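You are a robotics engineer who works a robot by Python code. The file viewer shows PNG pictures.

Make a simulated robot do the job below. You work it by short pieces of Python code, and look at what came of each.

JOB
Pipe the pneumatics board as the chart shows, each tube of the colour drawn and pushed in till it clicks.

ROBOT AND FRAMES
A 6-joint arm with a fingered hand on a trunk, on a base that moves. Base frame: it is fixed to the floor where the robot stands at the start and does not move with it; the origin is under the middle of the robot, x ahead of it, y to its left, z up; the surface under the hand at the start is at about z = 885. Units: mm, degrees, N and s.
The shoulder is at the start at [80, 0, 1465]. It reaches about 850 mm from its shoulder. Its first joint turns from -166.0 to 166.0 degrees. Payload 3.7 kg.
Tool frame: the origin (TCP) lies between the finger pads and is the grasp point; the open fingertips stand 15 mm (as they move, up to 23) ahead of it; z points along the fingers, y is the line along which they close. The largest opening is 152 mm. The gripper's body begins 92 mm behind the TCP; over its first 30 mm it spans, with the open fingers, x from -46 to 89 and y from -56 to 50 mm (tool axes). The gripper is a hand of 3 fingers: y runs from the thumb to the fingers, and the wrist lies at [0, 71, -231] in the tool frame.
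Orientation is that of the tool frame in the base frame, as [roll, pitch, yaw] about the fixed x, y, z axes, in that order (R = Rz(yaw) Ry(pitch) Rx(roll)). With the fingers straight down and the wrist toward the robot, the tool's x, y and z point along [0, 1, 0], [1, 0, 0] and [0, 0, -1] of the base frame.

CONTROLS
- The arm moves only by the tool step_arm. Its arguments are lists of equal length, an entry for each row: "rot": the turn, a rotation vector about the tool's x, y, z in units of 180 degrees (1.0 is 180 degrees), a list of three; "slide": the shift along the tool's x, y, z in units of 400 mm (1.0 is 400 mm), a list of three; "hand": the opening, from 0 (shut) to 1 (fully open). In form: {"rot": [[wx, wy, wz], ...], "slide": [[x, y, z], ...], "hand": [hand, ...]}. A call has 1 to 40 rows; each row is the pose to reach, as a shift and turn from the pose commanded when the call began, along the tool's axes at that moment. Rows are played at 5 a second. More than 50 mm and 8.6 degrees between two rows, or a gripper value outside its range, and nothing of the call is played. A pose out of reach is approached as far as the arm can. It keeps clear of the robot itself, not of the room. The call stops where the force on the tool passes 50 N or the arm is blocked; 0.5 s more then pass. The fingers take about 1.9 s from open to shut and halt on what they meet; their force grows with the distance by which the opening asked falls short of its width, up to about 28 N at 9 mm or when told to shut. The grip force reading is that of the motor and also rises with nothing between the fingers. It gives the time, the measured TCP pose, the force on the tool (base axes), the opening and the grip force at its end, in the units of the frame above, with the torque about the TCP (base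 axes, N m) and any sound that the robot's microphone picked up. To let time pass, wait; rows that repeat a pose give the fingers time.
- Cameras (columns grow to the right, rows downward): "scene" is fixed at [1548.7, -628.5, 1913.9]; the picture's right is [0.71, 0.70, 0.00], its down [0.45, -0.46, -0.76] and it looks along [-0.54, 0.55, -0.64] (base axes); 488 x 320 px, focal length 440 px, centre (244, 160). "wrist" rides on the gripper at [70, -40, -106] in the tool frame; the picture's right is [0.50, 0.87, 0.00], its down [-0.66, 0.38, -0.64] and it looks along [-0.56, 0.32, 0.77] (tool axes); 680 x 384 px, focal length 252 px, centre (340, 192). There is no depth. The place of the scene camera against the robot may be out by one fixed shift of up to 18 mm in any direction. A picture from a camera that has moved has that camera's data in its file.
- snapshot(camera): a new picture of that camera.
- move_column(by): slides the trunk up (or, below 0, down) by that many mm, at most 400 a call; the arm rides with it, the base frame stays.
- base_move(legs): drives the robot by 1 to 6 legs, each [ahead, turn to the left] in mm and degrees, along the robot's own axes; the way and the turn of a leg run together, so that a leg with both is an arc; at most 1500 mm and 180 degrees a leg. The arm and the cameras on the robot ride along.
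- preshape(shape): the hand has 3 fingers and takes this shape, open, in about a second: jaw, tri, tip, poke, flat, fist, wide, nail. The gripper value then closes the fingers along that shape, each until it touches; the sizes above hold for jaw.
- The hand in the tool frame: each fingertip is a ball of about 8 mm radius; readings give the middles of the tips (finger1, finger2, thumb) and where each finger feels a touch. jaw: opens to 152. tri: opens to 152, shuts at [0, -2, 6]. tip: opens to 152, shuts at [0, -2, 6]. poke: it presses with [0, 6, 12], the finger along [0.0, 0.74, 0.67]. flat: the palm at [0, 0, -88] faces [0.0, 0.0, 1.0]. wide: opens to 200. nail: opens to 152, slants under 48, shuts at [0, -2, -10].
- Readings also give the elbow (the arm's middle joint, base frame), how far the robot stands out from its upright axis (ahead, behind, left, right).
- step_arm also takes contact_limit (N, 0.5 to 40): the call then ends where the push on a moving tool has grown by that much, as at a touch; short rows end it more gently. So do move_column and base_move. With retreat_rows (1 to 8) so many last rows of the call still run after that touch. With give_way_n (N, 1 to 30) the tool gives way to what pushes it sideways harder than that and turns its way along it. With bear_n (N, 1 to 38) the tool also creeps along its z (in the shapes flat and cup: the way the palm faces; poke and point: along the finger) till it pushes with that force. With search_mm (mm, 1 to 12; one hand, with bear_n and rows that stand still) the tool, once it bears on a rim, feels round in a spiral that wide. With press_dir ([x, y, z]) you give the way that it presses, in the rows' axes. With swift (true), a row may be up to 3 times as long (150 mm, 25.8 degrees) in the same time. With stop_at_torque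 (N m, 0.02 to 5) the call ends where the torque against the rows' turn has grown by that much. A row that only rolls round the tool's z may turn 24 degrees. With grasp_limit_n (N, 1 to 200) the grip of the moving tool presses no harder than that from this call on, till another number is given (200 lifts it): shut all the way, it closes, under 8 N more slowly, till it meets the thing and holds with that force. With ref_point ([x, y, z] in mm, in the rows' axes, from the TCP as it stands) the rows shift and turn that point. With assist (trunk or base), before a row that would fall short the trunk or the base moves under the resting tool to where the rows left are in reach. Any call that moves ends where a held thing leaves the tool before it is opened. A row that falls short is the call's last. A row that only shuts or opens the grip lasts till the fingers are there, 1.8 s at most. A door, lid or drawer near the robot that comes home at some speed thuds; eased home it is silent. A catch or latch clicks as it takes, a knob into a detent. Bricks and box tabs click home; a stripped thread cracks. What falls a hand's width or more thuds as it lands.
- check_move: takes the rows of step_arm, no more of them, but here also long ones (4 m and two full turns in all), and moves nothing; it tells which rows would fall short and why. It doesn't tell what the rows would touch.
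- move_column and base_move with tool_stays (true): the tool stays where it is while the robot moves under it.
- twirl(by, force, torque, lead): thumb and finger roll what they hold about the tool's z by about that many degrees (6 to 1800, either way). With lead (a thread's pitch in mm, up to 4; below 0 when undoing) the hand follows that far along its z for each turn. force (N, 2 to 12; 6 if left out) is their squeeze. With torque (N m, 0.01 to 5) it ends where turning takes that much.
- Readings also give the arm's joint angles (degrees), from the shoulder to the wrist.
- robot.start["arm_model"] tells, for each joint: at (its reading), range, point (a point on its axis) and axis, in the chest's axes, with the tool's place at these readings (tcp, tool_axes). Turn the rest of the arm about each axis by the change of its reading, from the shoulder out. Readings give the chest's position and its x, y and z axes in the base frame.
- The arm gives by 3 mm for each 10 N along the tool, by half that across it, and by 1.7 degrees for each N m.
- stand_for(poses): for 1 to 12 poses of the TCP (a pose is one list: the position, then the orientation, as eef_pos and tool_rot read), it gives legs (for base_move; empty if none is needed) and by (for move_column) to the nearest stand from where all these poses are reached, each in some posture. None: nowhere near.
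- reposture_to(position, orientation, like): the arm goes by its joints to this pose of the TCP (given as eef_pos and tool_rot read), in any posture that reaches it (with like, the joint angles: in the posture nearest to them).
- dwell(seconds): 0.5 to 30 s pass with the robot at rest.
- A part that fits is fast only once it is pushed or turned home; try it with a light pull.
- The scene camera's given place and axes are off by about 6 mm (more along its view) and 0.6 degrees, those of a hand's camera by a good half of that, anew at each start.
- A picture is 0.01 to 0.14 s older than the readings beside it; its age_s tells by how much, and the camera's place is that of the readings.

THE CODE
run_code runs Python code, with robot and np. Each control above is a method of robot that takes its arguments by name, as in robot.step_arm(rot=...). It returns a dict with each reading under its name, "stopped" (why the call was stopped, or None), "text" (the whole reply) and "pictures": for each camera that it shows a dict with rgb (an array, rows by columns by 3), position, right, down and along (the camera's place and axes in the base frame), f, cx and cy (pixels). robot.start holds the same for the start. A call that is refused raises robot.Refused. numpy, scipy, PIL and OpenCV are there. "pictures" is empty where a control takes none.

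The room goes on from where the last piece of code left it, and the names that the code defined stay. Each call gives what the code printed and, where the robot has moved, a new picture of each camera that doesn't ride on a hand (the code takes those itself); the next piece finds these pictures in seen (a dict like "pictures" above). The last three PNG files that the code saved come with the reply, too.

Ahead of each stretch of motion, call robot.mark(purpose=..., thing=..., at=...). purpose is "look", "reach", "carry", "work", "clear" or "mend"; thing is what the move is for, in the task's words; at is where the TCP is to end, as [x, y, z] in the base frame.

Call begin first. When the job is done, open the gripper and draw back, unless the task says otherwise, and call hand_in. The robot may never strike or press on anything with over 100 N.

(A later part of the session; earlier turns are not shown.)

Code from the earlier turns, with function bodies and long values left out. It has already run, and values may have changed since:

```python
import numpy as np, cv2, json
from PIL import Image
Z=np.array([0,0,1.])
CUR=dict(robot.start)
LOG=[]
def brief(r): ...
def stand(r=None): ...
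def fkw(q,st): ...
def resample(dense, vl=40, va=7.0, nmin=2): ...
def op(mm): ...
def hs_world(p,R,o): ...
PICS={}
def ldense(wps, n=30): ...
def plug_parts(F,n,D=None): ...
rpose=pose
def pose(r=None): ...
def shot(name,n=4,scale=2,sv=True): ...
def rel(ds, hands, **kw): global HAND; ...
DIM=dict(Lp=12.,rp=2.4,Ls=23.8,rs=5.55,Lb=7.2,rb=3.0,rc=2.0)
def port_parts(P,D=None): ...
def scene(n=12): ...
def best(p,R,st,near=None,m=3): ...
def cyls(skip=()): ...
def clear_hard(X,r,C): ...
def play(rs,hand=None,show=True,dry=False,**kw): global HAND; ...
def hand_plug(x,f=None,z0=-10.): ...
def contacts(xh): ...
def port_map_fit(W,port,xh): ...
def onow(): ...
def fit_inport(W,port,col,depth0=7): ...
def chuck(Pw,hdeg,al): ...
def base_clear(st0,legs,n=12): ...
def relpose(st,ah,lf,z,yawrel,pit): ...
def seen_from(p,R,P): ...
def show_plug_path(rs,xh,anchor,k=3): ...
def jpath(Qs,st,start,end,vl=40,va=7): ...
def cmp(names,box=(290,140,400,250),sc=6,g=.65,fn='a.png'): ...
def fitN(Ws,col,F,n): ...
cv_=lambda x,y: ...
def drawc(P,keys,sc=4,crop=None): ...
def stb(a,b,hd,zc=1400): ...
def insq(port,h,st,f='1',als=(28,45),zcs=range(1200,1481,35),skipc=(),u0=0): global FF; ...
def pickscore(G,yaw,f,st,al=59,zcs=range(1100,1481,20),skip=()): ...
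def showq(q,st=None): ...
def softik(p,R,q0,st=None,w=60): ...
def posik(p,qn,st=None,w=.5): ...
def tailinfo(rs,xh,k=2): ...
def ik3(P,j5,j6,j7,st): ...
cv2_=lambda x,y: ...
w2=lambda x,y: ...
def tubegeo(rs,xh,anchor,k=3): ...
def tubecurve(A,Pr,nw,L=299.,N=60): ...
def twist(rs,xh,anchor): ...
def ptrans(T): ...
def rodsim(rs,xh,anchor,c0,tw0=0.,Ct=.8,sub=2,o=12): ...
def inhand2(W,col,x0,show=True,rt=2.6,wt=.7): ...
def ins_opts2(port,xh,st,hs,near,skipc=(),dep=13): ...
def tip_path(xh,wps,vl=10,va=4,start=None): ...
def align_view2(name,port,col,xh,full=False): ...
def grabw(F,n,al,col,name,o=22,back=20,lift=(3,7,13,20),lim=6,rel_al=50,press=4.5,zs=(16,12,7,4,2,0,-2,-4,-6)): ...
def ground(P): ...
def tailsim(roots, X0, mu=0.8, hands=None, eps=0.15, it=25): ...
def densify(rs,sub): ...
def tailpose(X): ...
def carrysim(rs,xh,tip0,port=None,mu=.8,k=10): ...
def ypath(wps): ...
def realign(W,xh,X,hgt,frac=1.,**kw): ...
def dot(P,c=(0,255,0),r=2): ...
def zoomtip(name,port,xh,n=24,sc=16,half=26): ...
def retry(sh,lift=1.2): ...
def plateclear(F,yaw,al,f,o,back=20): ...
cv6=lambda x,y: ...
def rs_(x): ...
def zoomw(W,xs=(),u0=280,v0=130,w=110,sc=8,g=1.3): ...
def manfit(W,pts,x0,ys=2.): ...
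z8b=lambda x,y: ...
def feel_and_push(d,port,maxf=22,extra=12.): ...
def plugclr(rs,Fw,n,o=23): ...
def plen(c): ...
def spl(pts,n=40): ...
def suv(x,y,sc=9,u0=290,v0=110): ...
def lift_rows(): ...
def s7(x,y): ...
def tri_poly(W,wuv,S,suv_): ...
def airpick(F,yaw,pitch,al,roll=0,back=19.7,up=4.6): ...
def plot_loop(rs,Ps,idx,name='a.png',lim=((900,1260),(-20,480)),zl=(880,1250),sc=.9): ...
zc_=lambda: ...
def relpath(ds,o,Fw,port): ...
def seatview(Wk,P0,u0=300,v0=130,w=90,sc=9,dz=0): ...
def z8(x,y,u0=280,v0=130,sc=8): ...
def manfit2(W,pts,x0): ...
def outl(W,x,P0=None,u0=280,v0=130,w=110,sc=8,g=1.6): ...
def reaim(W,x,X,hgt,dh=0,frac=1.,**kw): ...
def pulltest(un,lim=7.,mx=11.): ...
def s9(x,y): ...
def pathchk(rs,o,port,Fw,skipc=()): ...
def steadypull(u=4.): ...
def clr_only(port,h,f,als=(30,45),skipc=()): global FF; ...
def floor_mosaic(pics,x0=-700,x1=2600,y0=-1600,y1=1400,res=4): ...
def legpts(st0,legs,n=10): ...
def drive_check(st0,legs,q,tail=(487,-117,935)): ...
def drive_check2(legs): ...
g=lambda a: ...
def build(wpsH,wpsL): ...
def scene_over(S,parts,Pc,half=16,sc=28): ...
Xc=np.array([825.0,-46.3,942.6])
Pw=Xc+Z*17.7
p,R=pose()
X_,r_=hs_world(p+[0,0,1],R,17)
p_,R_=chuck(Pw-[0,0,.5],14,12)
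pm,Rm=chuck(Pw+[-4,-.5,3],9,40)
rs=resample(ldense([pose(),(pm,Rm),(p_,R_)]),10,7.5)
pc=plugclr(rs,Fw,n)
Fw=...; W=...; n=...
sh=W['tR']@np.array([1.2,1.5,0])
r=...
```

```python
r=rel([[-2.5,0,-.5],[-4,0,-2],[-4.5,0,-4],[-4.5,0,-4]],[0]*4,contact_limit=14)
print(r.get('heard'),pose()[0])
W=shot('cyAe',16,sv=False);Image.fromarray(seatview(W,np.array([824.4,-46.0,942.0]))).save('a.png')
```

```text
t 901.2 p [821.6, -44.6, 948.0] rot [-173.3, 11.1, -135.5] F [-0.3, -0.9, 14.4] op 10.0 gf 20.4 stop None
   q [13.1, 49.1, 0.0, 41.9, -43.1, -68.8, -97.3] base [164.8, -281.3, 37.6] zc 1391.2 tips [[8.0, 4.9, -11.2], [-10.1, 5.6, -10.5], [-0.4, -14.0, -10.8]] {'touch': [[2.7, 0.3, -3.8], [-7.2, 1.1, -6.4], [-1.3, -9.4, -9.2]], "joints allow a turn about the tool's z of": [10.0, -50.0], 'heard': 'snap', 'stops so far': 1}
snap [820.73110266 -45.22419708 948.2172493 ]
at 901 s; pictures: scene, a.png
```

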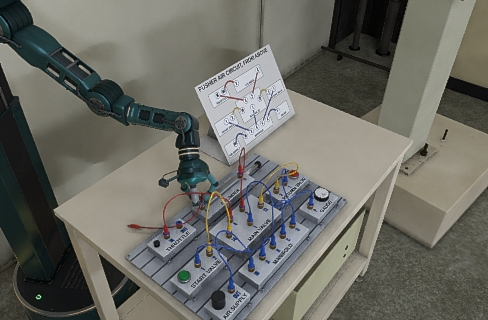

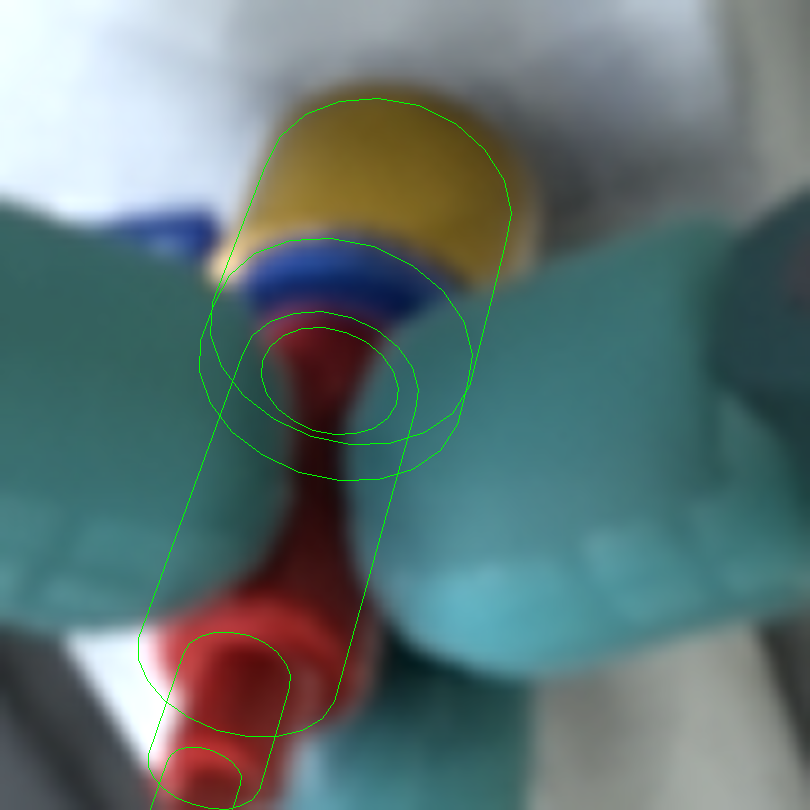

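```python
z00=pose()[0][2]
r=rel([[2,0,6],[3.5,0,12],[4,0,14],[4,0,14],[4,0,14]],[0]*5);f=r['mean force'][2];print(r['mean force'],pose()[0][2]-z00)
for k in range(2):
    if min(f,CUR['ft_force'][2]+.5)>-5.3 and pose()[0][2]-z00<4.5:
        f,u=steadypull(float(np.clip((f+7)*.6,1.5,4.)))
W=shot('cyAf',16,sv=False);Image.fromarray(seatview(W,np.array([824.4,-46.0,942.0]))).save('a.png')
S=scene();Image.fromarray(cv2.resize(S['rgb'][150:270,100:250],None,fx=8,fy=8,interpolation=cv2.INTER_CUBIC)).save('b.png')
```

```text
t 902.4 p [821.8, -44.6, 950.7] rot [-173.8, 10.1, -135.6] F [-4.2, 0.2, 0.2] op 8.4 gf 19.8 stop None
   q [13.3, 49.5, 0.0, 42.1, -42.4, -69.7, -98.6] base [164.7, -281.4, 37.6] zc 1390.0 tips [[7.5, 4.3, -10.0], [-10.1, 5.6, -10.5], [-0.4, -14.0, -10.8]] {'mean force': [-4.58, 0.62, -0.02], 'touch': [[3.7, -0.1, -4.0], [-6.3, 1.4, -6.5], [-1.6, -9.1, -9.1]], "joints allow a turn about the tool's z of": [10.0, -50.0], 'stops so far': 1}
[-4.58, 0.62, -0.02] 1.1682419823366672
t 903.3 p [821.5, -46.7, 951.0] rot [-174.1, 10.1, -135.5] F [-3.3, 1.0, 0.3] op 7.3 gf 20.3 stop None
   q [13.3, 49.3, 0.0, 42.8, -42.2, -70.3, -99.1] base [164.8, -281.4, 37.6] zc 1391.2 tips [[7.5, 4.3, -10.0], [-10.2, 5.2, -9.0], [-0.9, -14.1, -10.1]] {'mean force': [-3.38, 0.91, -0.45], 'touch': [[4.0, -0.5, -2.8], [-7.0, 1.6, -6.5], [-0.2, -9.6, -10.7]], "joints allow a turn about the tool's z of": [20.0, -50.0], 'stops so far': 1}
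  PULL [-3.38, 0.91, -0.45] rise -0.1 None
t 904.2 p [821.6, -45.5, 952.6] rot [-174.1, 9.8, -135.5] F [-3.1, 0.6, -2.1] op 6.9 gf 20.1 stop None
   q [13.3, 49.4, 0.0, 43.1, -42.0, -70.7, -99.5] base [164.7, -281.4, 37.6] zc 1391.2 tips [[7.0, 4.0, -10.6], [-10.2, 5.2, -9.0], [-0.9, -14.1, -10.1]] {'mean force': [-3.48, 0.77, -2.88], 'touch': [[2.4, 0.5, -3.0], [-7.3, -0.1, -5.6], [-1.8, -8.0, -10.3]], "joints allow a turn about the tool's z of": [20.0, -50.0], 'stops so far': 1}
  PULL [-3.48, 0.77, -2.88] rise 2.4 None
at 904 s; pictures: scene, a.png, b.png
```

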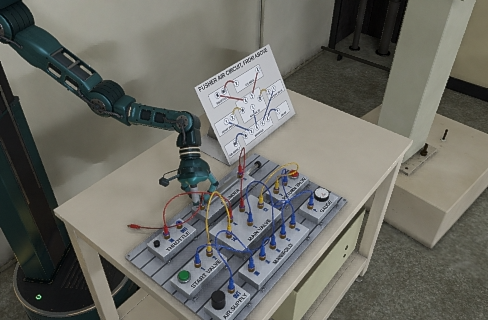

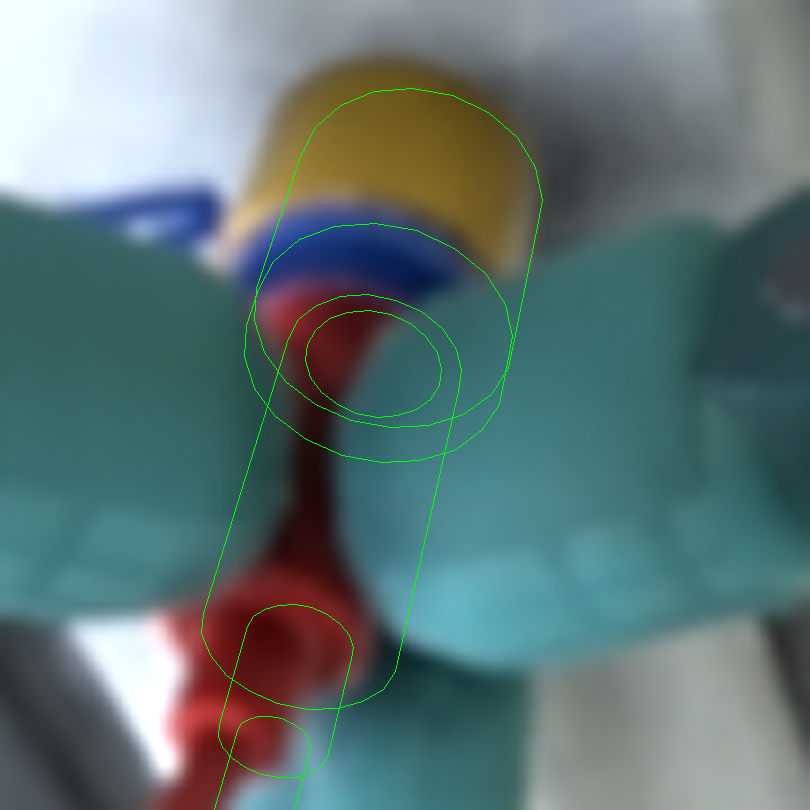

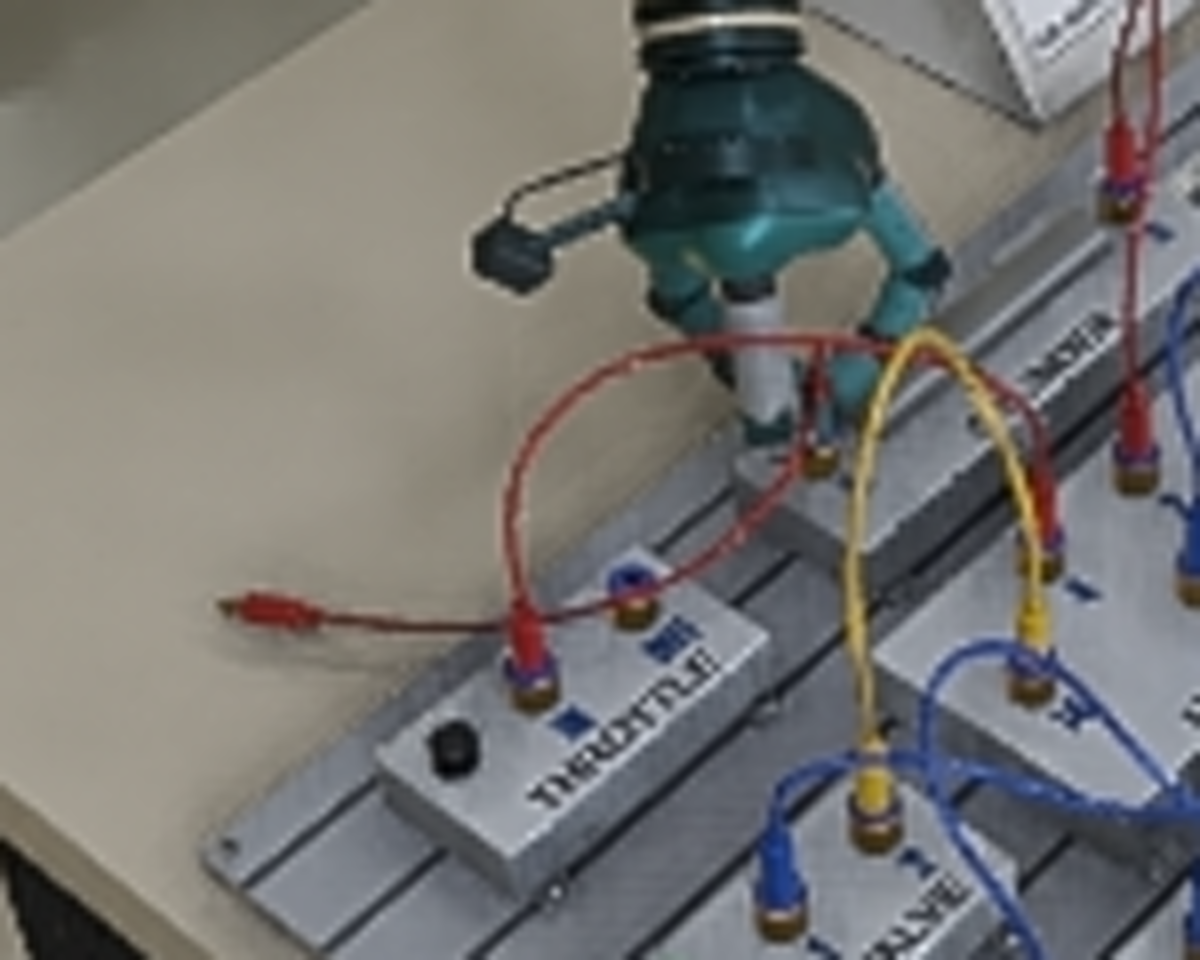

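```python
for k in range(3):
    f,u=steadypull(2.2)
    if f<-5.3 or pose()[0][2]-z00>7: break
W=shot('cyAg',16,sv=False);Image.fromarray(seatview(W,np.array([824.4,-46.5,942.0]))).save('a.png');print(pose()[0][2]-z00)
```

```text
t 905.1 p [821.8, -46.3, 954.6] rot [-174.1, 9.8, -135.5] F [-3.4, 0.0, -1.8] op 6.4 gf 19.9 stop None
   q [13.3, 49.4, 0.0, 43.7, -41.9, -71.1, -99.9] base [164.7, -281.4, 37.6] zc 1391.2 tips [[6.4, 3.8, -11.1], [-10.2, 5.2, -9.0], [-0.9, -14.1, -10.1]] {'mean force': [-3.52, 0.88, -2.66], 'touch': [[3.2, -0.6, -5.0], [-7.3, 1.8, -5.8], [-0.5, -9.1, -10.6]], "joints allow a turn about the tool's z of": [20.0, -50.0], 'stops so far': 1}
  PULL [-3.52, 0.88, -2.66] rise 1.3 None
t 906.8 p [825.2, -45.9, 964.0] rot [-173.7, 10.4, -135.5] F [-1.1, 0.9, 0.2] op 6.3 gf 15.5 stop None
   q [13.3, 49.5, 0.0, 45.0, -41.9, -71.8, -100.5] base [164.8, -281.4, 37.6] zc 1390.6 tips [[5.0, 2.3, -13.0], [-11.0, 5.9, -7.9], [-0.9, -14.1, -10.1]] {'mean force': [-2.2, 0.62, -2.19], 'touch': [[1.7, -1.3, -6.4], [-7.9, 0.6, -5.5], [-3.1, -10.1, -6.7]], "joints allow a turn about the tool's z of": [20.0, -50.0], 'heard': 'pop', 'stops so far': 1}
  PULL [-2.2, 0.62, -2.19] rise 10.8 pop
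15.636630947779508
at 907 s; pictures: scene, a.png
```

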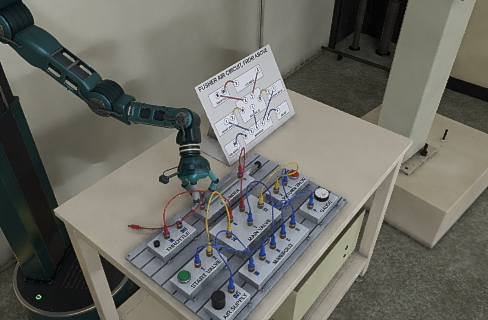

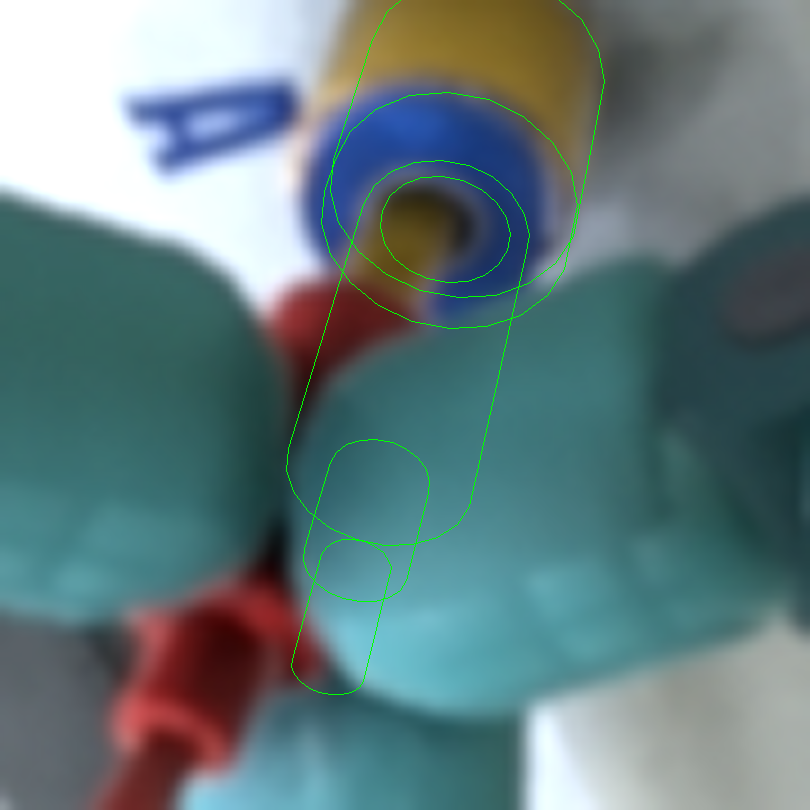

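```python
def dump(t0,t1):
    for l in LOG:
        if t0<=l['clock']<=t1:
            b=l['robot x, y, heading'];q=np.array(l['joint angles']);pf=fkw(q,(b[0],b[1],b[2],l['chest position'][2]))[0]
            p,R=rpose(l);tz=[None if t is None else round((p+R@np.array(t))[2],1) for t in l.get('touch',[])]
            print(l['clock'],'eef',l['eef_pos'][2],'fk-eef',(pf-l['eef_pos']).round(1),'F',l['ft_force'],(l.get('mean force') or [0,0,None])[2],'M',l['moment'],'touch z',tz,l.get('heard',''))
    print()
dump(897,907);dump(788,793);dump(797,803);dump(708,714);dump(811,813)
```

```text
897.2 eef 959.1 fk-eef [-3.6 -2.  -0.4] F [-0.9, -0.1, 0.6] None M [-0.01, -0.03, 0.01] touch z [] 
898.6 eef 956.5 fk-eef [-1.9 -2.   0. ] F [-2.3, 0.1, -0.5] None M [-0.03, 0.0, 0.04] touch z [np.float64(958.4), np.float64(968.3), np.float64(967.8)] 
900.3 eef 950.7 fk-eef [-0.5 -1.  -1.8] F [-9.1, -0.4, 13.3] None M [0.01, 0.0, -0.02] touch z [np.float64(953.4), np.float64(957.4), np.float64(961.3)] 
901.2 eef 948.0 fk-eef [-1.1 -1.9 -1.1] F [-0.3, -0.9, 14.4] None M [-0.01, -0.02, 0.01] touch z [np.float64(951.1), np.float64(955.5), np.float64(958.3)] snap
902.4 eef 950.7 fk-eef [-2.4 -3.5 -1.7] F [-4.2, 0.2, 0.2] -0.02 M [0.02, 0.03, 0.0] touch z [np.float64(954.0), np.float64(958.0), np.float64(960.9)] 
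903.3 eef 951.0 fk-eef [-3.4 -2.   0.1] F [-3.3, 1.0, 0.3] -0.45 M [0.06, 0.05, 0.06] touch z [np.float64(953.1), np.float64(958.4), np.float64(962.5)] 
904.2 eef 952.6 fk-eef [-3.8 -2.9  0.6] F [-3.1, 0.6, -2.1] -2.88 M [0.03, 0.05, 0.02] touch z [np.float64(955.1), np.float64(959.3), np.float64(963.8)] 
905.1 eef 954.6 fk-eef [-3.5 -2.   1.4] F [-3.4, 0.0, -1.8] -2.66 M [0.02, 0.05, 0.04] touch z [np.float64(959.0), np.float64(961.3), np.float64(966.0)] 
906.8 eef 964.0 fk-eef [-4.1 -2.1 -0.8] F [-1.1, 0.9, 0.2] -2.19 M [0.05, 0.0, 0.0] touch z [np.float64(970.1), np.float64(970.7), np.float64(972.2)] pop

788.6 eef 955.4 fk-eef [-1.  -5.3 -0.4] F [1.3, 1.4, 0.7] None M [0.07, -0.03, 0.01] touch z [np.float64(955.4), np.float64(966.4), np.float64(965.9)] 
790.5 eef 947.0 fk-eef [-1.9 -6.6 -0.8] F [4.5, 4.7, 14.8] None M [0.1, -0.12, -0.02] touch z [np.float64(948.1), np.float64(956.6), np.float64(957.9)] snap
791.5 eef 949.4 fk-eef [ 0.1 -5.1  0. ] F [1.8, 2.3, -2.5] -1.02 M [0.09, -0.06, -0.03] touch z [np.float64(949.8), np.float64(959.5), np.float64(960.7)] 
792.7 eef 957.3 fk-eef [-1.2 -5.8  0.6] F [2.6, 3.1, -3.1] -2.18 M [0.1, -0.05, -0.03] touch z [np.float64(958.2), np.float64(966.9), np.float64(967.2)] 

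797.2 eef 956.9 fk-eef [ 0.5 -5.4 -1. ] F [0.7, 0.7, -3.7] None M [-0.04, 0.03, -0.04] touch z [np.float64(960.8), np.float64(964.9), np.float64(965.0)] 
799.5 eef 947.5 fk-eef [-0.7 -7.5 -0.7] F [3.2, 3.1, 18.5] None M [0.04, -0.03, -0.02] touch z [np.float64(950.9), np.float64(954.8), np.float64(955.5)] snap
800.4 eef 949.8 fk-eef [-0.2 -5.4 -0.2] F [0.5, 0.4, -1.4] None M [0.06, 0.01, 0.0] touch z [np.float64(953.5), np.float64(958.3), np.float64(959.3)] 
801.7 eef 951.5 fk-eef [-1.1 -4.6 -0.6] F [2.3, 1.7, -2.1] None M [0.05, -0.02, -0.01] touch z [np.float64(954.3), np.float64(960.4), np.float64(960.0)] 
802.5 eef 952.2 fk-eef [-0.9 -4.3  0.3] F [1.3, 1.9, -8.6] -9.34 M [0.06, 0.0, -0.02] touch z [np.float64(954.5), np.float64(960.3), np.float64(961.4)] 

708.8 eef 956.8 fk-eef [-0.5 -4.9 -1.1] F [2.3, 1.7, 0.7] None M [-0.02, -0.07, 0.0] touch z [np.float64(958.5), np.float64(966.6), np.float64(969.1)] 
710.9 eef 949.1 fk-eef [ 0.1 -7.1 -2.5] F [5.9, 5.2, 16.3] None M [0.01, -0.01, -0.02] touch z [np.float64(953.4), np.float64(958.0), np.float64(959.3)] snap
711.5 eef 949.8 fk-eef [ 0.4 -4.3 -1.3] F [3.2, 3.6, 0.3] None M [0.06, -0.01, 0.0] touch z [np.float64(952.9), np.float64(958.8), np.float64(960.4)] 
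712.4 eef 950.3 fk-eef [-0.  -3.8 -0.4] F [5.1, 3.5, 0.9] -0.08 M [0.02, -0.05, 0.0] touch z [np.float64(951.8), np.float64(959.6), np.float64(960.4)] 
713.4 eef 953.3 fk-eef [-0.7 -5.3  1.5] F [2.2, 2.9, -0.4] -2.33 M [0.02, -0.03, 0.03] touch z [np.float64(955.4), np.float64(960.4), np.float64(963.6)] 

812.0 eef 951.8 fk-eef [-0.2 -5.9 -1.1] F [1.7, 1.8, -0.6] None M [0.03, -0.01, 0.01] touch z [np.float64(954.3), np.float64(960.5), np.float64(963.7)] 
812.9 eef 952.2 fk-eef [ 0.8 -4.8  1.7] F [1.5, 2.0, -8.0] -7.19 M [0.04, -0.01, -0.01] touch z [np.float64(954.6), np.float64(960.8), np.float64(963.4)]
at 907 s; pictures: none, as the robot has not moved
```

```python
W=PICS['cyAg']
def z9(x,y,u0=300,v0=130,sc=9): return (u0+(x+.5)/sc-.5,v0+(y+.5)/sc-.5)
xc=manfit2(W,[(12,0,z9(415,222),1.5),(-23.8,0,z9(228,625),1.),(-31,0,z9(175,730),1.)],np.array([0,4,19,14,0.]))
contacts(xc)
X,uv,rr=port_map_fit(W,'cyA',xc);Fh,nh=hand_plug(xc);nw=W['tR']@nh;d=W['tp']+W['tR']@(Fh+nh*12)-X;print(X.round(1),rr,'tip-port',d.round(1),nw.round(3))
Image.fromarray(outl(W,xc,X)).save('a.png')
S=scene(32);Image.fromarray(scene_over(S,list(port_parts(X))+list(plug_parts(W['tp']+W['tR']@Fh,nw)),X+Z*20)).save('b.png')
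```

```text
[-1.7 -0.1 21.  20.6  0.9] 1.0
 tips(along,lat,up) [[-19.3, 1.2, 12.8], [-18.7, 12.3, -0.3], [-21.5, -10.0, -0.7]] touch [[-14.8, -0.3, 6.1], [-16.5, 6.1, -1.1], [-18.2, -5.5, -1.8]]
[825.2 -47.3 942.6] 0.265007768231335 tip-port [ 0.4 -0.5 -0.1] [-0.146 -0.022 -0.989]
at 907 s; pictures: a.png, b.png
```

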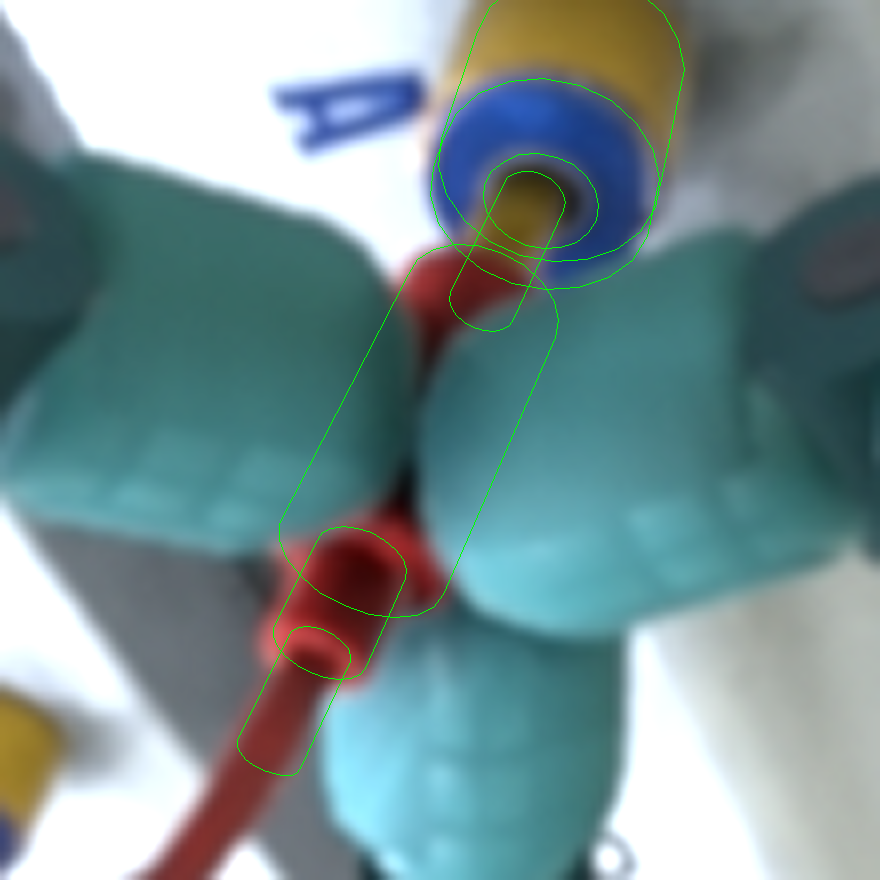

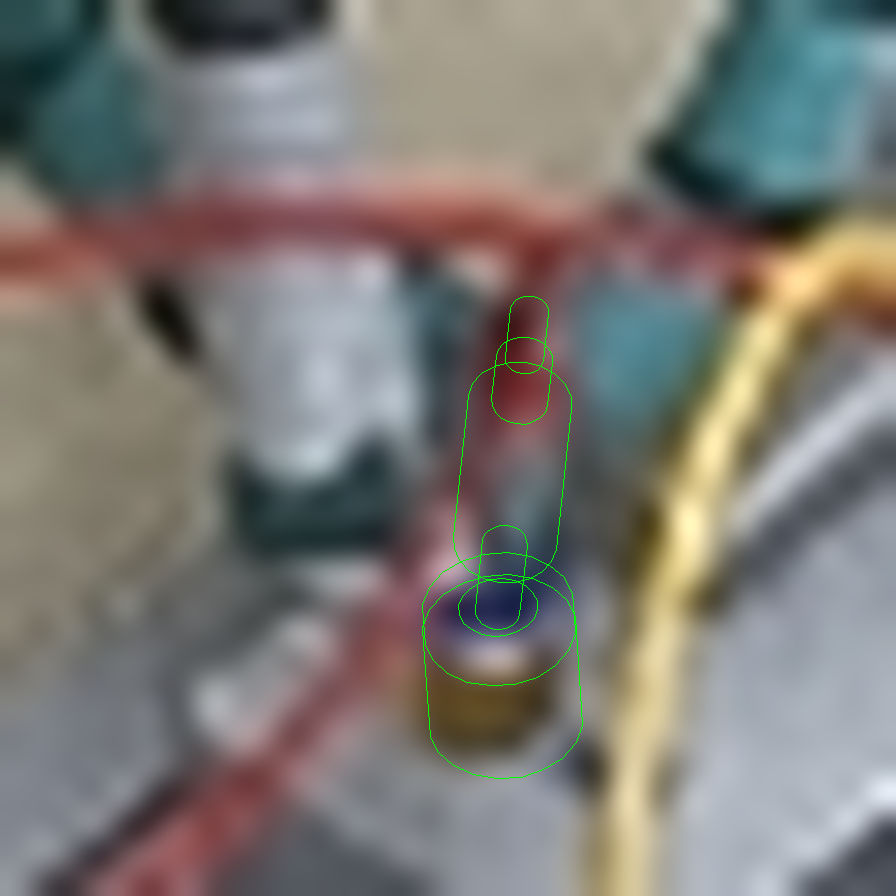

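```python
import inspect, types
names=[k for k,v in globals().items() if isinstance(v,types.FunctionType)]
print(names)
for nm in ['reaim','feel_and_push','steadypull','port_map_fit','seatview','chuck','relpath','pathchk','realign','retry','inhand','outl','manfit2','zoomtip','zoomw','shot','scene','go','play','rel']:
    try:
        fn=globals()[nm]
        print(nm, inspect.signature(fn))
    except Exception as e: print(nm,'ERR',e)
print(pose(), stand(), op())
```

```text
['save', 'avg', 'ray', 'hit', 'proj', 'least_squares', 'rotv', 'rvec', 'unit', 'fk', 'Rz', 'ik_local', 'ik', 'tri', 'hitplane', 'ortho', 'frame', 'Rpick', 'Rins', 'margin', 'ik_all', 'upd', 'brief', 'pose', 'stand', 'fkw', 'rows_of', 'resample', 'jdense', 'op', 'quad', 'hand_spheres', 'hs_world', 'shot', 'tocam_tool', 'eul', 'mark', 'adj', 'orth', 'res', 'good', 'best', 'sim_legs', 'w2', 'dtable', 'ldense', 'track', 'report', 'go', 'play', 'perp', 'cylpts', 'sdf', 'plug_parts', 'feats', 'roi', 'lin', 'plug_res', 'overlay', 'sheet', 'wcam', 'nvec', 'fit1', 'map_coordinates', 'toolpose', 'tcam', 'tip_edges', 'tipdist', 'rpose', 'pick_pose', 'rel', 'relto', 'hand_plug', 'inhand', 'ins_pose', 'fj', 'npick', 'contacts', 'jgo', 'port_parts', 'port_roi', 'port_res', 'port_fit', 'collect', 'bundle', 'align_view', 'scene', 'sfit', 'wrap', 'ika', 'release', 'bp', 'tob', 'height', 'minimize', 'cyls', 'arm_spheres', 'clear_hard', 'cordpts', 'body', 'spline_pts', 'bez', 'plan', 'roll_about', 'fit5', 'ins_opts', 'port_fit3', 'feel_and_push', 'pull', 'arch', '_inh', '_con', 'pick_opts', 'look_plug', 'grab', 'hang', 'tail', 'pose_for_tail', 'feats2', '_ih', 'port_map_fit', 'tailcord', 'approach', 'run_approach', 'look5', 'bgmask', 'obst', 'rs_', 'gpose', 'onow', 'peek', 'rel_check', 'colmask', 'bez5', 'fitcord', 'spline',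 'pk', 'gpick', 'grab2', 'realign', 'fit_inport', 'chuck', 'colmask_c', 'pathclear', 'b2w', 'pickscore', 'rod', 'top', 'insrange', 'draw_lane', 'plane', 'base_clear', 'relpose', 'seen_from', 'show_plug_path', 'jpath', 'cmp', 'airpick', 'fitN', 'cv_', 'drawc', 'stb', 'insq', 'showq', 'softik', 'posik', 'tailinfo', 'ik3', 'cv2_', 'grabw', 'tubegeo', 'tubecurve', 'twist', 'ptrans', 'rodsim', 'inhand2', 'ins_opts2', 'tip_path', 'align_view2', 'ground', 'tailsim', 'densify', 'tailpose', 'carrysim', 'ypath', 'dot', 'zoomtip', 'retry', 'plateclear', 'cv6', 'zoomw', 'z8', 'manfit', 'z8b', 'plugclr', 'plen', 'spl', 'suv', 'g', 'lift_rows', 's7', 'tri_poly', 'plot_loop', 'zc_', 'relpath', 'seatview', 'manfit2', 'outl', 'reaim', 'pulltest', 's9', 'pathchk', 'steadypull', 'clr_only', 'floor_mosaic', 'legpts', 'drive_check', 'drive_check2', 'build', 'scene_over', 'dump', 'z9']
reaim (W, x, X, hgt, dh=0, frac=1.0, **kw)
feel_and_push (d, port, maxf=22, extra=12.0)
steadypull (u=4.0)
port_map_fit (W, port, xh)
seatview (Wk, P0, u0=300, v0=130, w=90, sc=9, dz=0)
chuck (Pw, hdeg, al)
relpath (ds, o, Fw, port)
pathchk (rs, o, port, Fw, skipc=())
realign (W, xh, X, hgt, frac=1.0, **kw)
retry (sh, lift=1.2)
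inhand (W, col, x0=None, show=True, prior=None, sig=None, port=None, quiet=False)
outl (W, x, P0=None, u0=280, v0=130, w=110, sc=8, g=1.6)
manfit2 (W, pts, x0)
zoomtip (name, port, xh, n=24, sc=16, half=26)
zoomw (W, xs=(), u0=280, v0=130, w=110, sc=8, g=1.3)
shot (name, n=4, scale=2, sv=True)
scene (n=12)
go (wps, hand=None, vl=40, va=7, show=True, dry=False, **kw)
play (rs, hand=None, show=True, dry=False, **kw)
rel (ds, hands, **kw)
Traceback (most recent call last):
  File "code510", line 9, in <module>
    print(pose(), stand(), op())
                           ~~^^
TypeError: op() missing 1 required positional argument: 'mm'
at 907 s; pictures: none, as the robot has not moved
```

```python
import dis
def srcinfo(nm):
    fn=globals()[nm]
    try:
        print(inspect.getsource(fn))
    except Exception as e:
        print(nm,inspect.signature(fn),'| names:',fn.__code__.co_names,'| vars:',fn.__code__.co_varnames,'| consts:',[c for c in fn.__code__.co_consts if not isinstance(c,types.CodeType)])
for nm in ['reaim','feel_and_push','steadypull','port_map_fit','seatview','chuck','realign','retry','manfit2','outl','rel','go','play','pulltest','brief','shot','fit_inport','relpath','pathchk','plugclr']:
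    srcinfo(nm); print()
print(pose(), stand())
```

```text
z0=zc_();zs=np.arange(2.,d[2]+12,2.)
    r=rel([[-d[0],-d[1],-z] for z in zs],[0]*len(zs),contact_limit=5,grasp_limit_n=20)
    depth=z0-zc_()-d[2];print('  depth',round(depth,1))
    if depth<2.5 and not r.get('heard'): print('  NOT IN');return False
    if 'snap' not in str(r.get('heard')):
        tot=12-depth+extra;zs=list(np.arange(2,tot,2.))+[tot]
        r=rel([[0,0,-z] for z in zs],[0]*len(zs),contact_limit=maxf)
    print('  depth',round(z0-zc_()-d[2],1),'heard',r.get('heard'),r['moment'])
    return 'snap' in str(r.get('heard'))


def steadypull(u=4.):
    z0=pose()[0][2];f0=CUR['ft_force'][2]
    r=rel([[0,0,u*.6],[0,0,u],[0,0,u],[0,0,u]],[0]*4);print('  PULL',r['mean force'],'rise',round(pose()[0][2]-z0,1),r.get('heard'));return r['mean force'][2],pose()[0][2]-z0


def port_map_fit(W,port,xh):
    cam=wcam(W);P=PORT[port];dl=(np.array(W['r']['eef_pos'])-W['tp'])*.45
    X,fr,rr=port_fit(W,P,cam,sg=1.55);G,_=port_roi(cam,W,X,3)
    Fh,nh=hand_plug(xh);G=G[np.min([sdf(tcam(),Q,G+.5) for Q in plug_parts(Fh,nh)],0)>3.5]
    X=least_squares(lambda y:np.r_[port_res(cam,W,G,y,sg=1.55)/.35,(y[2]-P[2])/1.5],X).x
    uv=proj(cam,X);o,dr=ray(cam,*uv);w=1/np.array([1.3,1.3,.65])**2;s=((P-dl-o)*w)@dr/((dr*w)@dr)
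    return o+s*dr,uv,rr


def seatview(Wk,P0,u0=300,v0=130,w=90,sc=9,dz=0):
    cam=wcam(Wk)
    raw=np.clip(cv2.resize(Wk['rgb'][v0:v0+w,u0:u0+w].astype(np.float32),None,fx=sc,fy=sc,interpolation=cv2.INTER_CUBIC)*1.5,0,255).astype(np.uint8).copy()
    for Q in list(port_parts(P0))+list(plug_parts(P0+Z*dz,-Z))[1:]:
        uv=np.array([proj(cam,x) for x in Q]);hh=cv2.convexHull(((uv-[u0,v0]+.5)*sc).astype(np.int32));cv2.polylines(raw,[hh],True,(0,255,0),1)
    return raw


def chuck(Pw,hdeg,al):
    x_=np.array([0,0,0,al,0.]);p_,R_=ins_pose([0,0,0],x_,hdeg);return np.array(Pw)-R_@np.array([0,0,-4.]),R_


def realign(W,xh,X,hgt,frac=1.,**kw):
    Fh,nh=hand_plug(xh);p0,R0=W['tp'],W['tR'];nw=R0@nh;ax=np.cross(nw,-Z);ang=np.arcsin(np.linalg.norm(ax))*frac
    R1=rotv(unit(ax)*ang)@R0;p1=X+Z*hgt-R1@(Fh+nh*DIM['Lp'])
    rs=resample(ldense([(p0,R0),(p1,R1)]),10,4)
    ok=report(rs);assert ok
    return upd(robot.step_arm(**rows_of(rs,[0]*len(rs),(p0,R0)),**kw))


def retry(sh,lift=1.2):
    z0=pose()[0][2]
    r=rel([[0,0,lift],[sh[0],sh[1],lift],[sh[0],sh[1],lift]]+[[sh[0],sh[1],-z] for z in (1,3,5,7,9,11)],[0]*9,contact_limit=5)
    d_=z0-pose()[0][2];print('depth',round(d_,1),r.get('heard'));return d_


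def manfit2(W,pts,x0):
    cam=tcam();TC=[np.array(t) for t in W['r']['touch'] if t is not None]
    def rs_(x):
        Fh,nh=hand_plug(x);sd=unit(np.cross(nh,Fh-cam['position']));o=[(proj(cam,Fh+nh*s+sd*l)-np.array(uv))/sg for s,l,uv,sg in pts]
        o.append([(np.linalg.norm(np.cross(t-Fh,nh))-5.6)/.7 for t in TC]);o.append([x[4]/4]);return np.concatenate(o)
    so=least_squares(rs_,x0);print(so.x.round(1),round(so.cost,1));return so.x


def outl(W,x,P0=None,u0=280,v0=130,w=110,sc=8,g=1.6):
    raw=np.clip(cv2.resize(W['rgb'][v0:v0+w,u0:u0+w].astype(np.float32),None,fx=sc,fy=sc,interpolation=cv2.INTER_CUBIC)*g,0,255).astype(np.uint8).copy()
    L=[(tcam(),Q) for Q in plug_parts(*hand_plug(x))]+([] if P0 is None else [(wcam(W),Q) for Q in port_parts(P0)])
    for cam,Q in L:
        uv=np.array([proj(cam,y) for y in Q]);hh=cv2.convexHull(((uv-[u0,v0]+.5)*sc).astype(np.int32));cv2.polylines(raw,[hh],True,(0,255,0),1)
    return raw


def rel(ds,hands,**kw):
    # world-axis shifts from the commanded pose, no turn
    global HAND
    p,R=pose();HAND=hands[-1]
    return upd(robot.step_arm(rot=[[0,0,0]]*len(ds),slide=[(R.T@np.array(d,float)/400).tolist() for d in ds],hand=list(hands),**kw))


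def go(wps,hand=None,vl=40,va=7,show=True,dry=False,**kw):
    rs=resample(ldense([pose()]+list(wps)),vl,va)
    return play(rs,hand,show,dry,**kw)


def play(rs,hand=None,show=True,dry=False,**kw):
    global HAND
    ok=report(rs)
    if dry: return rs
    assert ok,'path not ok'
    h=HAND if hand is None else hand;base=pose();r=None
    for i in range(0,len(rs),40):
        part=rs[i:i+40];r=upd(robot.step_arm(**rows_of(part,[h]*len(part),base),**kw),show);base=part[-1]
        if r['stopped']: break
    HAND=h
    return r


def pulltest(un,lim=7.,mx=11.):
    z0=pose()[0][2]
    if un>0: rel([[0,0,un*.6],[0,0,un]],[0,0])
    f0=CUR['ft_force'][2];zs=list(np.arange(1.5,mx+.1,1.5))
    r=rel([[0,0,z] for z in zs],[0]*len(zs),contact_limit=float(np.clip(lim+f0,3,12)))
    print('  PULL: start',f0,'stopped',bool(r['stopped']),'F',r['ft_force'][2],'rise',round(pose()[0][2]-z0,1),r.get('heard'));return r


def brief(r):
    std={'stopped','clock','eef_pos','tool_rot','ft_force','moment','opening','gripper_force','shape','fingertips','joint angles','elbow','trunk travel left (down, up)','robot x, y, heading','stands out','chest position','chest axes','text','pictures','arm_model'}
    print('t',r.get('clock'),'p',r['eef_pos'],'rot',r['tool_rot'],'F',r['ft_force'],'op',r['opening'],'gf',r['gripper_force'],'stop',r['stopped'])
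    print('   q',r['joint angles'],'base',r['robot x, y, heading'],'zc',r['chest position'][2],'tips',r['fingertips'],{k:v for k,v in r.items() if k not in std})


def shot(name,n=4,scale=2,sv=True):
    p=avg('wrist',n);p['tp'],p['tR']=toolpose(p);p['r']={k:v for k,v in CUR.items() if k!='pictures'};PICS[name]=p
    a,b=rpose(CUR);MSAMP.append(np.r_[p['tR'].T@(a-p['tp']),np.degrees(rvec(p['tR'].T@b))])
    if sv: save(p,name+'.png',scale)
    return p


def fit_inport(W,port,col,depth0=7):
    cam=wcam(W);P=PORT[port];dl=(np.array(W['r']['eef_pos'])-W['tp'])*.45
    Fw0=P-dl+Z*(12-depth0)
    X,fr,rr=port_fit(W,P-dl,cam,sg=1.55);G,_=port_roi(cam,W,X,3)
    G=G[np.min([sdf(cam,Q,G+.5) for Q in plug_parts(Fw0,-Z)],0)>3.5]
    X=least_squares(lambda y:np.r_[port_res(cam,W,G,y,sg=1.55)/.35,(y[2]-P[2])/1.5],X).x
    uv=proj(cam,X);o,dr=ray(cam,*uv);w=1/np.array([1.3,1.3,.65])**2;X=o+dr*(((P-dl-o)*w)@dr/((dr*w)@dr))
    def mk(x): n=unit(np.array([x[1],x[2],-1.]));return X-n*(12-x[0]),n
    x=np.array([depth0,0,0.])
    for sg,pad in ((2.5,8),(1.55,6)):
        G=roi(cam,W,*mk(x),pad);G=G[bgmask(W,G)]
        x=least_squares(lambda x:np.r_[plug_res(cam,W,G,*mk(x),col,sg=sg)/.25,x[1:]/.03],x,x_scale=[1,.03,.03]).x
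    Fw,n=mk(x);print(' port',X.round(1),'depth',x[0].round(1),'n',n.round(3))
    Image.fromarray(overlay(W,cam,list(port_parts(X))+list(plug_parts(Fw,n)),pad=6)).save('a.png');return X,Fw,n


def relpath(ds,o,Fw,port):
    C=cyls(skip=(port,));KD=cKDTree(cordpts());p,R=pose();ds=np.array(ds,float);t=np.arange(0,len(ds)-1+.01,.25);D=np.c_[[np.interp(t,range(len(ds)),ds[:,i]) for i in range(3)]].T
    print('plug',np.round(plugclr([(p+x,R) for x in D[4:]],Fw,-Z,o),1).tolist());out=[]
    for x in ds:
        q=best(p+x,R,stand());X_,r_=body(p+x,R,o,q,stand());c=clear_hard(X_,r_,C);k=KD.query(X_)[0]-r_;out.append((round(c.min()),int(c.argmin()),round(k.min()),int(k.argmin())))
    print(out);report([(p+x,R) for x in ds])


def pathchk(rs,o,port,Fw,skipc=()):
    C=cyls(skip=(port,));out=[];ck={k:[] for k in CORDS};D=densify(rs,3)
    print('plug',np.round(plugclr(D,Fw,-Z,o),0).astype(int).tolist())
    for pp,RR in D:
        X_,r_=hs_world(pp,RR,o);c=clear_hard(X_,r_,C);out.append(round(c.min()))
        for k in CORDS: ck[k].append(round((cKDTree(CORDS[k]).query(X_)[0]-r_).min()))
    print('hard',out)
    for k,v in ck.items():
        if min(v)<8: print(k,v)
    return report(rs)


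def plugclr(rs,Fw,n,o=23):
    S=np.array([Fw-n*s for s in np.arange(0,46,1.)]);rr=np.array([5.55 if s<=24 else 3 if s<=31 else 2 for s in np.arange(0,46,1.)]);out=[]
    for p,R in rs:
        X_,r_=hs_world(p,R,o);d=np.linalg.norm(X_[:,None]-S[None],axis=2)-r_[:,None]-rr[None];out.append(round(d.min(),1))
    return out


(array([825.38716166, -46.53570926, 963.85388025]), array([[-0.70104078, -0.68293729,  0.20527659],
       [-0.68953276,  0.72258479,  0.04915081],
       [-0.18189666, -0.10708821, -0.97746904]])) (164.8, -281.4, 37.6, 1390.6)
at 907 s; pictures: none, as the robot has not moved
```

```python
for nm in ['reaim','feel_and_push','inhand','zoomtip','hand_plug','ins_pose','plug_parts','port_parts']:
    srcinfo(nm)
print(DIM)
brief(CUR)
W=shot('cyAh',n=12)
Image.fromarray(np.hstack([outl(W,xc,X),zoomw(W)])).save('b.png')
```

```text
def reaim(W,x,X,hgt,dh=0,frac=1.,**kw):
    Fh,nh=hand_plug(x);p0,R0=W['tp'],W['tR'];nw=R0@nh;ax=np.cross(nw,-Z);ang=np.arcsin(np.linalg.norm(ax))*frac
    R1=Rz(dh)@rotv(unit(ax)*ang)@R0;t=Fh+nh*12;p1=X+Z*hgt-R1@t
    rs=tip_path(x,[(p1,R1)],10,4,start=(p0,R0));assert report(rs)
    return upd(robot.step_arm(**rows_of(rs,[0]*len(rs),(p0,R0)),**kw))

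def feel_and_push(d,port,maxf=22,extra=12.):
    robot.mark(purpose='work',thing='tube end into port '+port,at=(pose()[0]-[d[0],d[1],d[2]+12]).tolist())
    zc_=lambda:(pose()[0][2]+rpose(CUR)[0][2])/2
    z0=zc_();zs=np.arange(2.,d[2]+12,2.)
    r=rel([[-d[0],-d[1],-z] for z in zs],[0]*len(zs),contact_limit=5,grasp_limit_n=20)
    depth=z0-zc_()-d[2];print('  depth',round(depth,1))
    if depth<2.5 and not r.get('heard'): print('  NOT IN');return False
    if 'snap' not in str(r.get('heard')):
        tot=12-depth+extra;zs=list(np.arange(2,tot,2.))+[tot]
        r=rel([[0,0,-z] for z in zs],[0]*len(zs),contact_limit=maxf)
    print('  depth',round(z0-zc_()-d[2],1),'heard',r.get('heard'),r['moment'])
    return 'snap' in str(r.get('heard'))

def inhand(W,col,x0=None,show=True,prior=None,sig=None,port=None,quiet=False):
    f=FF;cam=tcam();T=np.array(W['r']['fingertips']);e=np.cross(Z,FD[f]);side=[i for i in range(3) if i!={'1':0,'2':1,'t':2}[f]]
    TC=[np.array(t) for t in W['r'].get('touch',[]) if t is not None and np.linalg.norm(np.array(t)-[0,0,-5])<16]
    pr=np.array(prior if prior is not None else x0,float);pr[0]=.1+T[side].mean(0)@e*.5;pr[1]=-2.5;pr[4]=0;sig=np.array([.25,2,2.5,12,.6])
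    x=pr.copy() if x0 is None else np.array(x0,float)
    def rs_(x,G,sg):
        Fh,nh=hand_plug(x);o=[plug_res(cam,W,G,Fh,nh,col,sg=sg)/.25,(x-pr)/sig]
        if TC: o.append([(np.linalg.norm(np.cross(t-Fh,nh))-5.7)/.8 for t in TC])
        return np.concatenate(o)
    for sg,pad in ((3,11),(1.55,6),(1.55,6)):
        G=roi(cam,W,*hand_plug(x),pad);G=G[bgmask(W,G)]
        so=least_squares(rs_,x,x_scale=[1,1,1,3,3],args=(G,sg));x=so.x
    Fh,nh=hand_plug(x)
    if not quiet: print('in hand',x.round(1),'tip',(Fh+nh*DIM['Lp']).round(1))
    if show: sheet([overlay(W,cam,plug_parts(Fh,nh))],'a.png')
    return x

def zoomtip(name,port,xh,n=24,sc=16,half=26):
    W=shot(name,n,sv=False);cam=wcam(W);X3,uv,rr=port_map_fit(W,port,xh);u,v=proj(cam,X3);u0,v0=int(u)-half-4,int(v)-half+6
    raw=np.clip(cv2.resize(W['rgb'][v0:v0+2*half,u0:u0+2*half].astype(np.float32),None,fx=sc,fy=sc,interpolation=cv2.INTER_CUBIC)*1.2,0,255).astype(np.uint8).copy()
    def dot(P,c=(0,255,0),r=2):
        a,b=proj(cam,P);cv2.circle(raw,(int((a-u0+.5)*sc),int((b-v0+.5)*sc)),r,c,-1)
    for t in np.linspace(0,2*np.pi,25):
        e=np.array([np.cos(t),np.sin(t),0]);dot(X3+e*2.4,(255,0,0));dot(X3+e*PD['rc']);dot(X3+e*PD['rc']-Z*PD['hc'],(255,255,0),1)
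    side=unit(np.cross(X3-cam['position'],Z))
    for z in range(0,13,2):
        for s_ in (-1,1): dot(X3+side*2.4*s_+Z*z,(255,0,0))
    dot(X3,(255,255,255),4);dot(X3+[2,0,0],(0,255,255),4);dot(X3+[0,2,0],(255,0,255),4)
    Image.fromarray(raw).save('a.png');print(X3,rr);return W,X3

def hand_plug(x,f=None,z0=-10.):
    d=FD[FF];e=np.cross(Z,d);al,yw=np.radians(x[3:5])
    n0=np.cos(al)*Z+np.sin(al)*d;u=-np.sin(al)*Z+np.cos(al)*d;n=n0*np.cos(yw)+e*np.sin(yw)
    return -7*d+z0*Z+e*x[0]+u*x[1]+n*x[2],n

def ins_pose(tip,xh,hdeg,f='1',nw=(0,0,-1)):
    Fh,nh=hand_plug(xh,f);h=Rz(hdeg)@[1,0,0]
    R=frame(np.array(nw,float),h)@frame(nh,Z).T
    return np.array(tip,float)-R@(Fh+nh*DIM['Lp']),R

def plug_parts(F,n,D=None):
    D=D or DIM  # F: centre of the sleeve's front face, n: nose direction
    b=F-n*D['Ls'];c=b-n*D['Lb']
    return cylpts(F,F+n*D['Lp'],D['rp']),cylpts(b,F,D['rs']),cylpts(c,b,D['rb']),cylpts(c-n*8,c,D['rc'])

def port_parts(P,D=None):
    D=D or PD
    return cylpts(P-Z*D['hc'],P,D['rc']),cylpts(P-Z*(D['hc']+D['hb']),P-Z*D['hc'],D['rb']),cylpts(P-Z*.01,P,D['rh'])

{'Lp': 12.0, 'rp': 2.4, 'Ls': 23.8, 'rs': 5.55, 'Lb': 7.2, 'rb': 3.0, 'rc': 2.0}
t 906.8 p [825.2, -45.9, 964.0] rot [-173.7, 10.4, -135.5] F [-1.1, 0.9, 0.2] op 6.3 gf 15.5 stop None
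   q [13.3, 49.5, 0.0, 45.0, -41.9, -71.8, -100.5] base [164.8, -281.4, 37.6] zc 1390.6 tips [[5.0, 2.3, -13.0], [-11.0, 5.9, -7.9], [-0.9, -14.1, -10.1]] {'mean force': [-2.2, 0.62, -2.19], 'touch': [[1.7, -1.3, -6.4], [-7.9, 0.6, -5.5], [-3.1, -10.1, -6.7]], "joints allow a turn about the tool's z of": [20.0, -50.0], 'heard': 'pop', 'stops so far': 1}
at 907 s; pictures: cyAh.png, b.png
```

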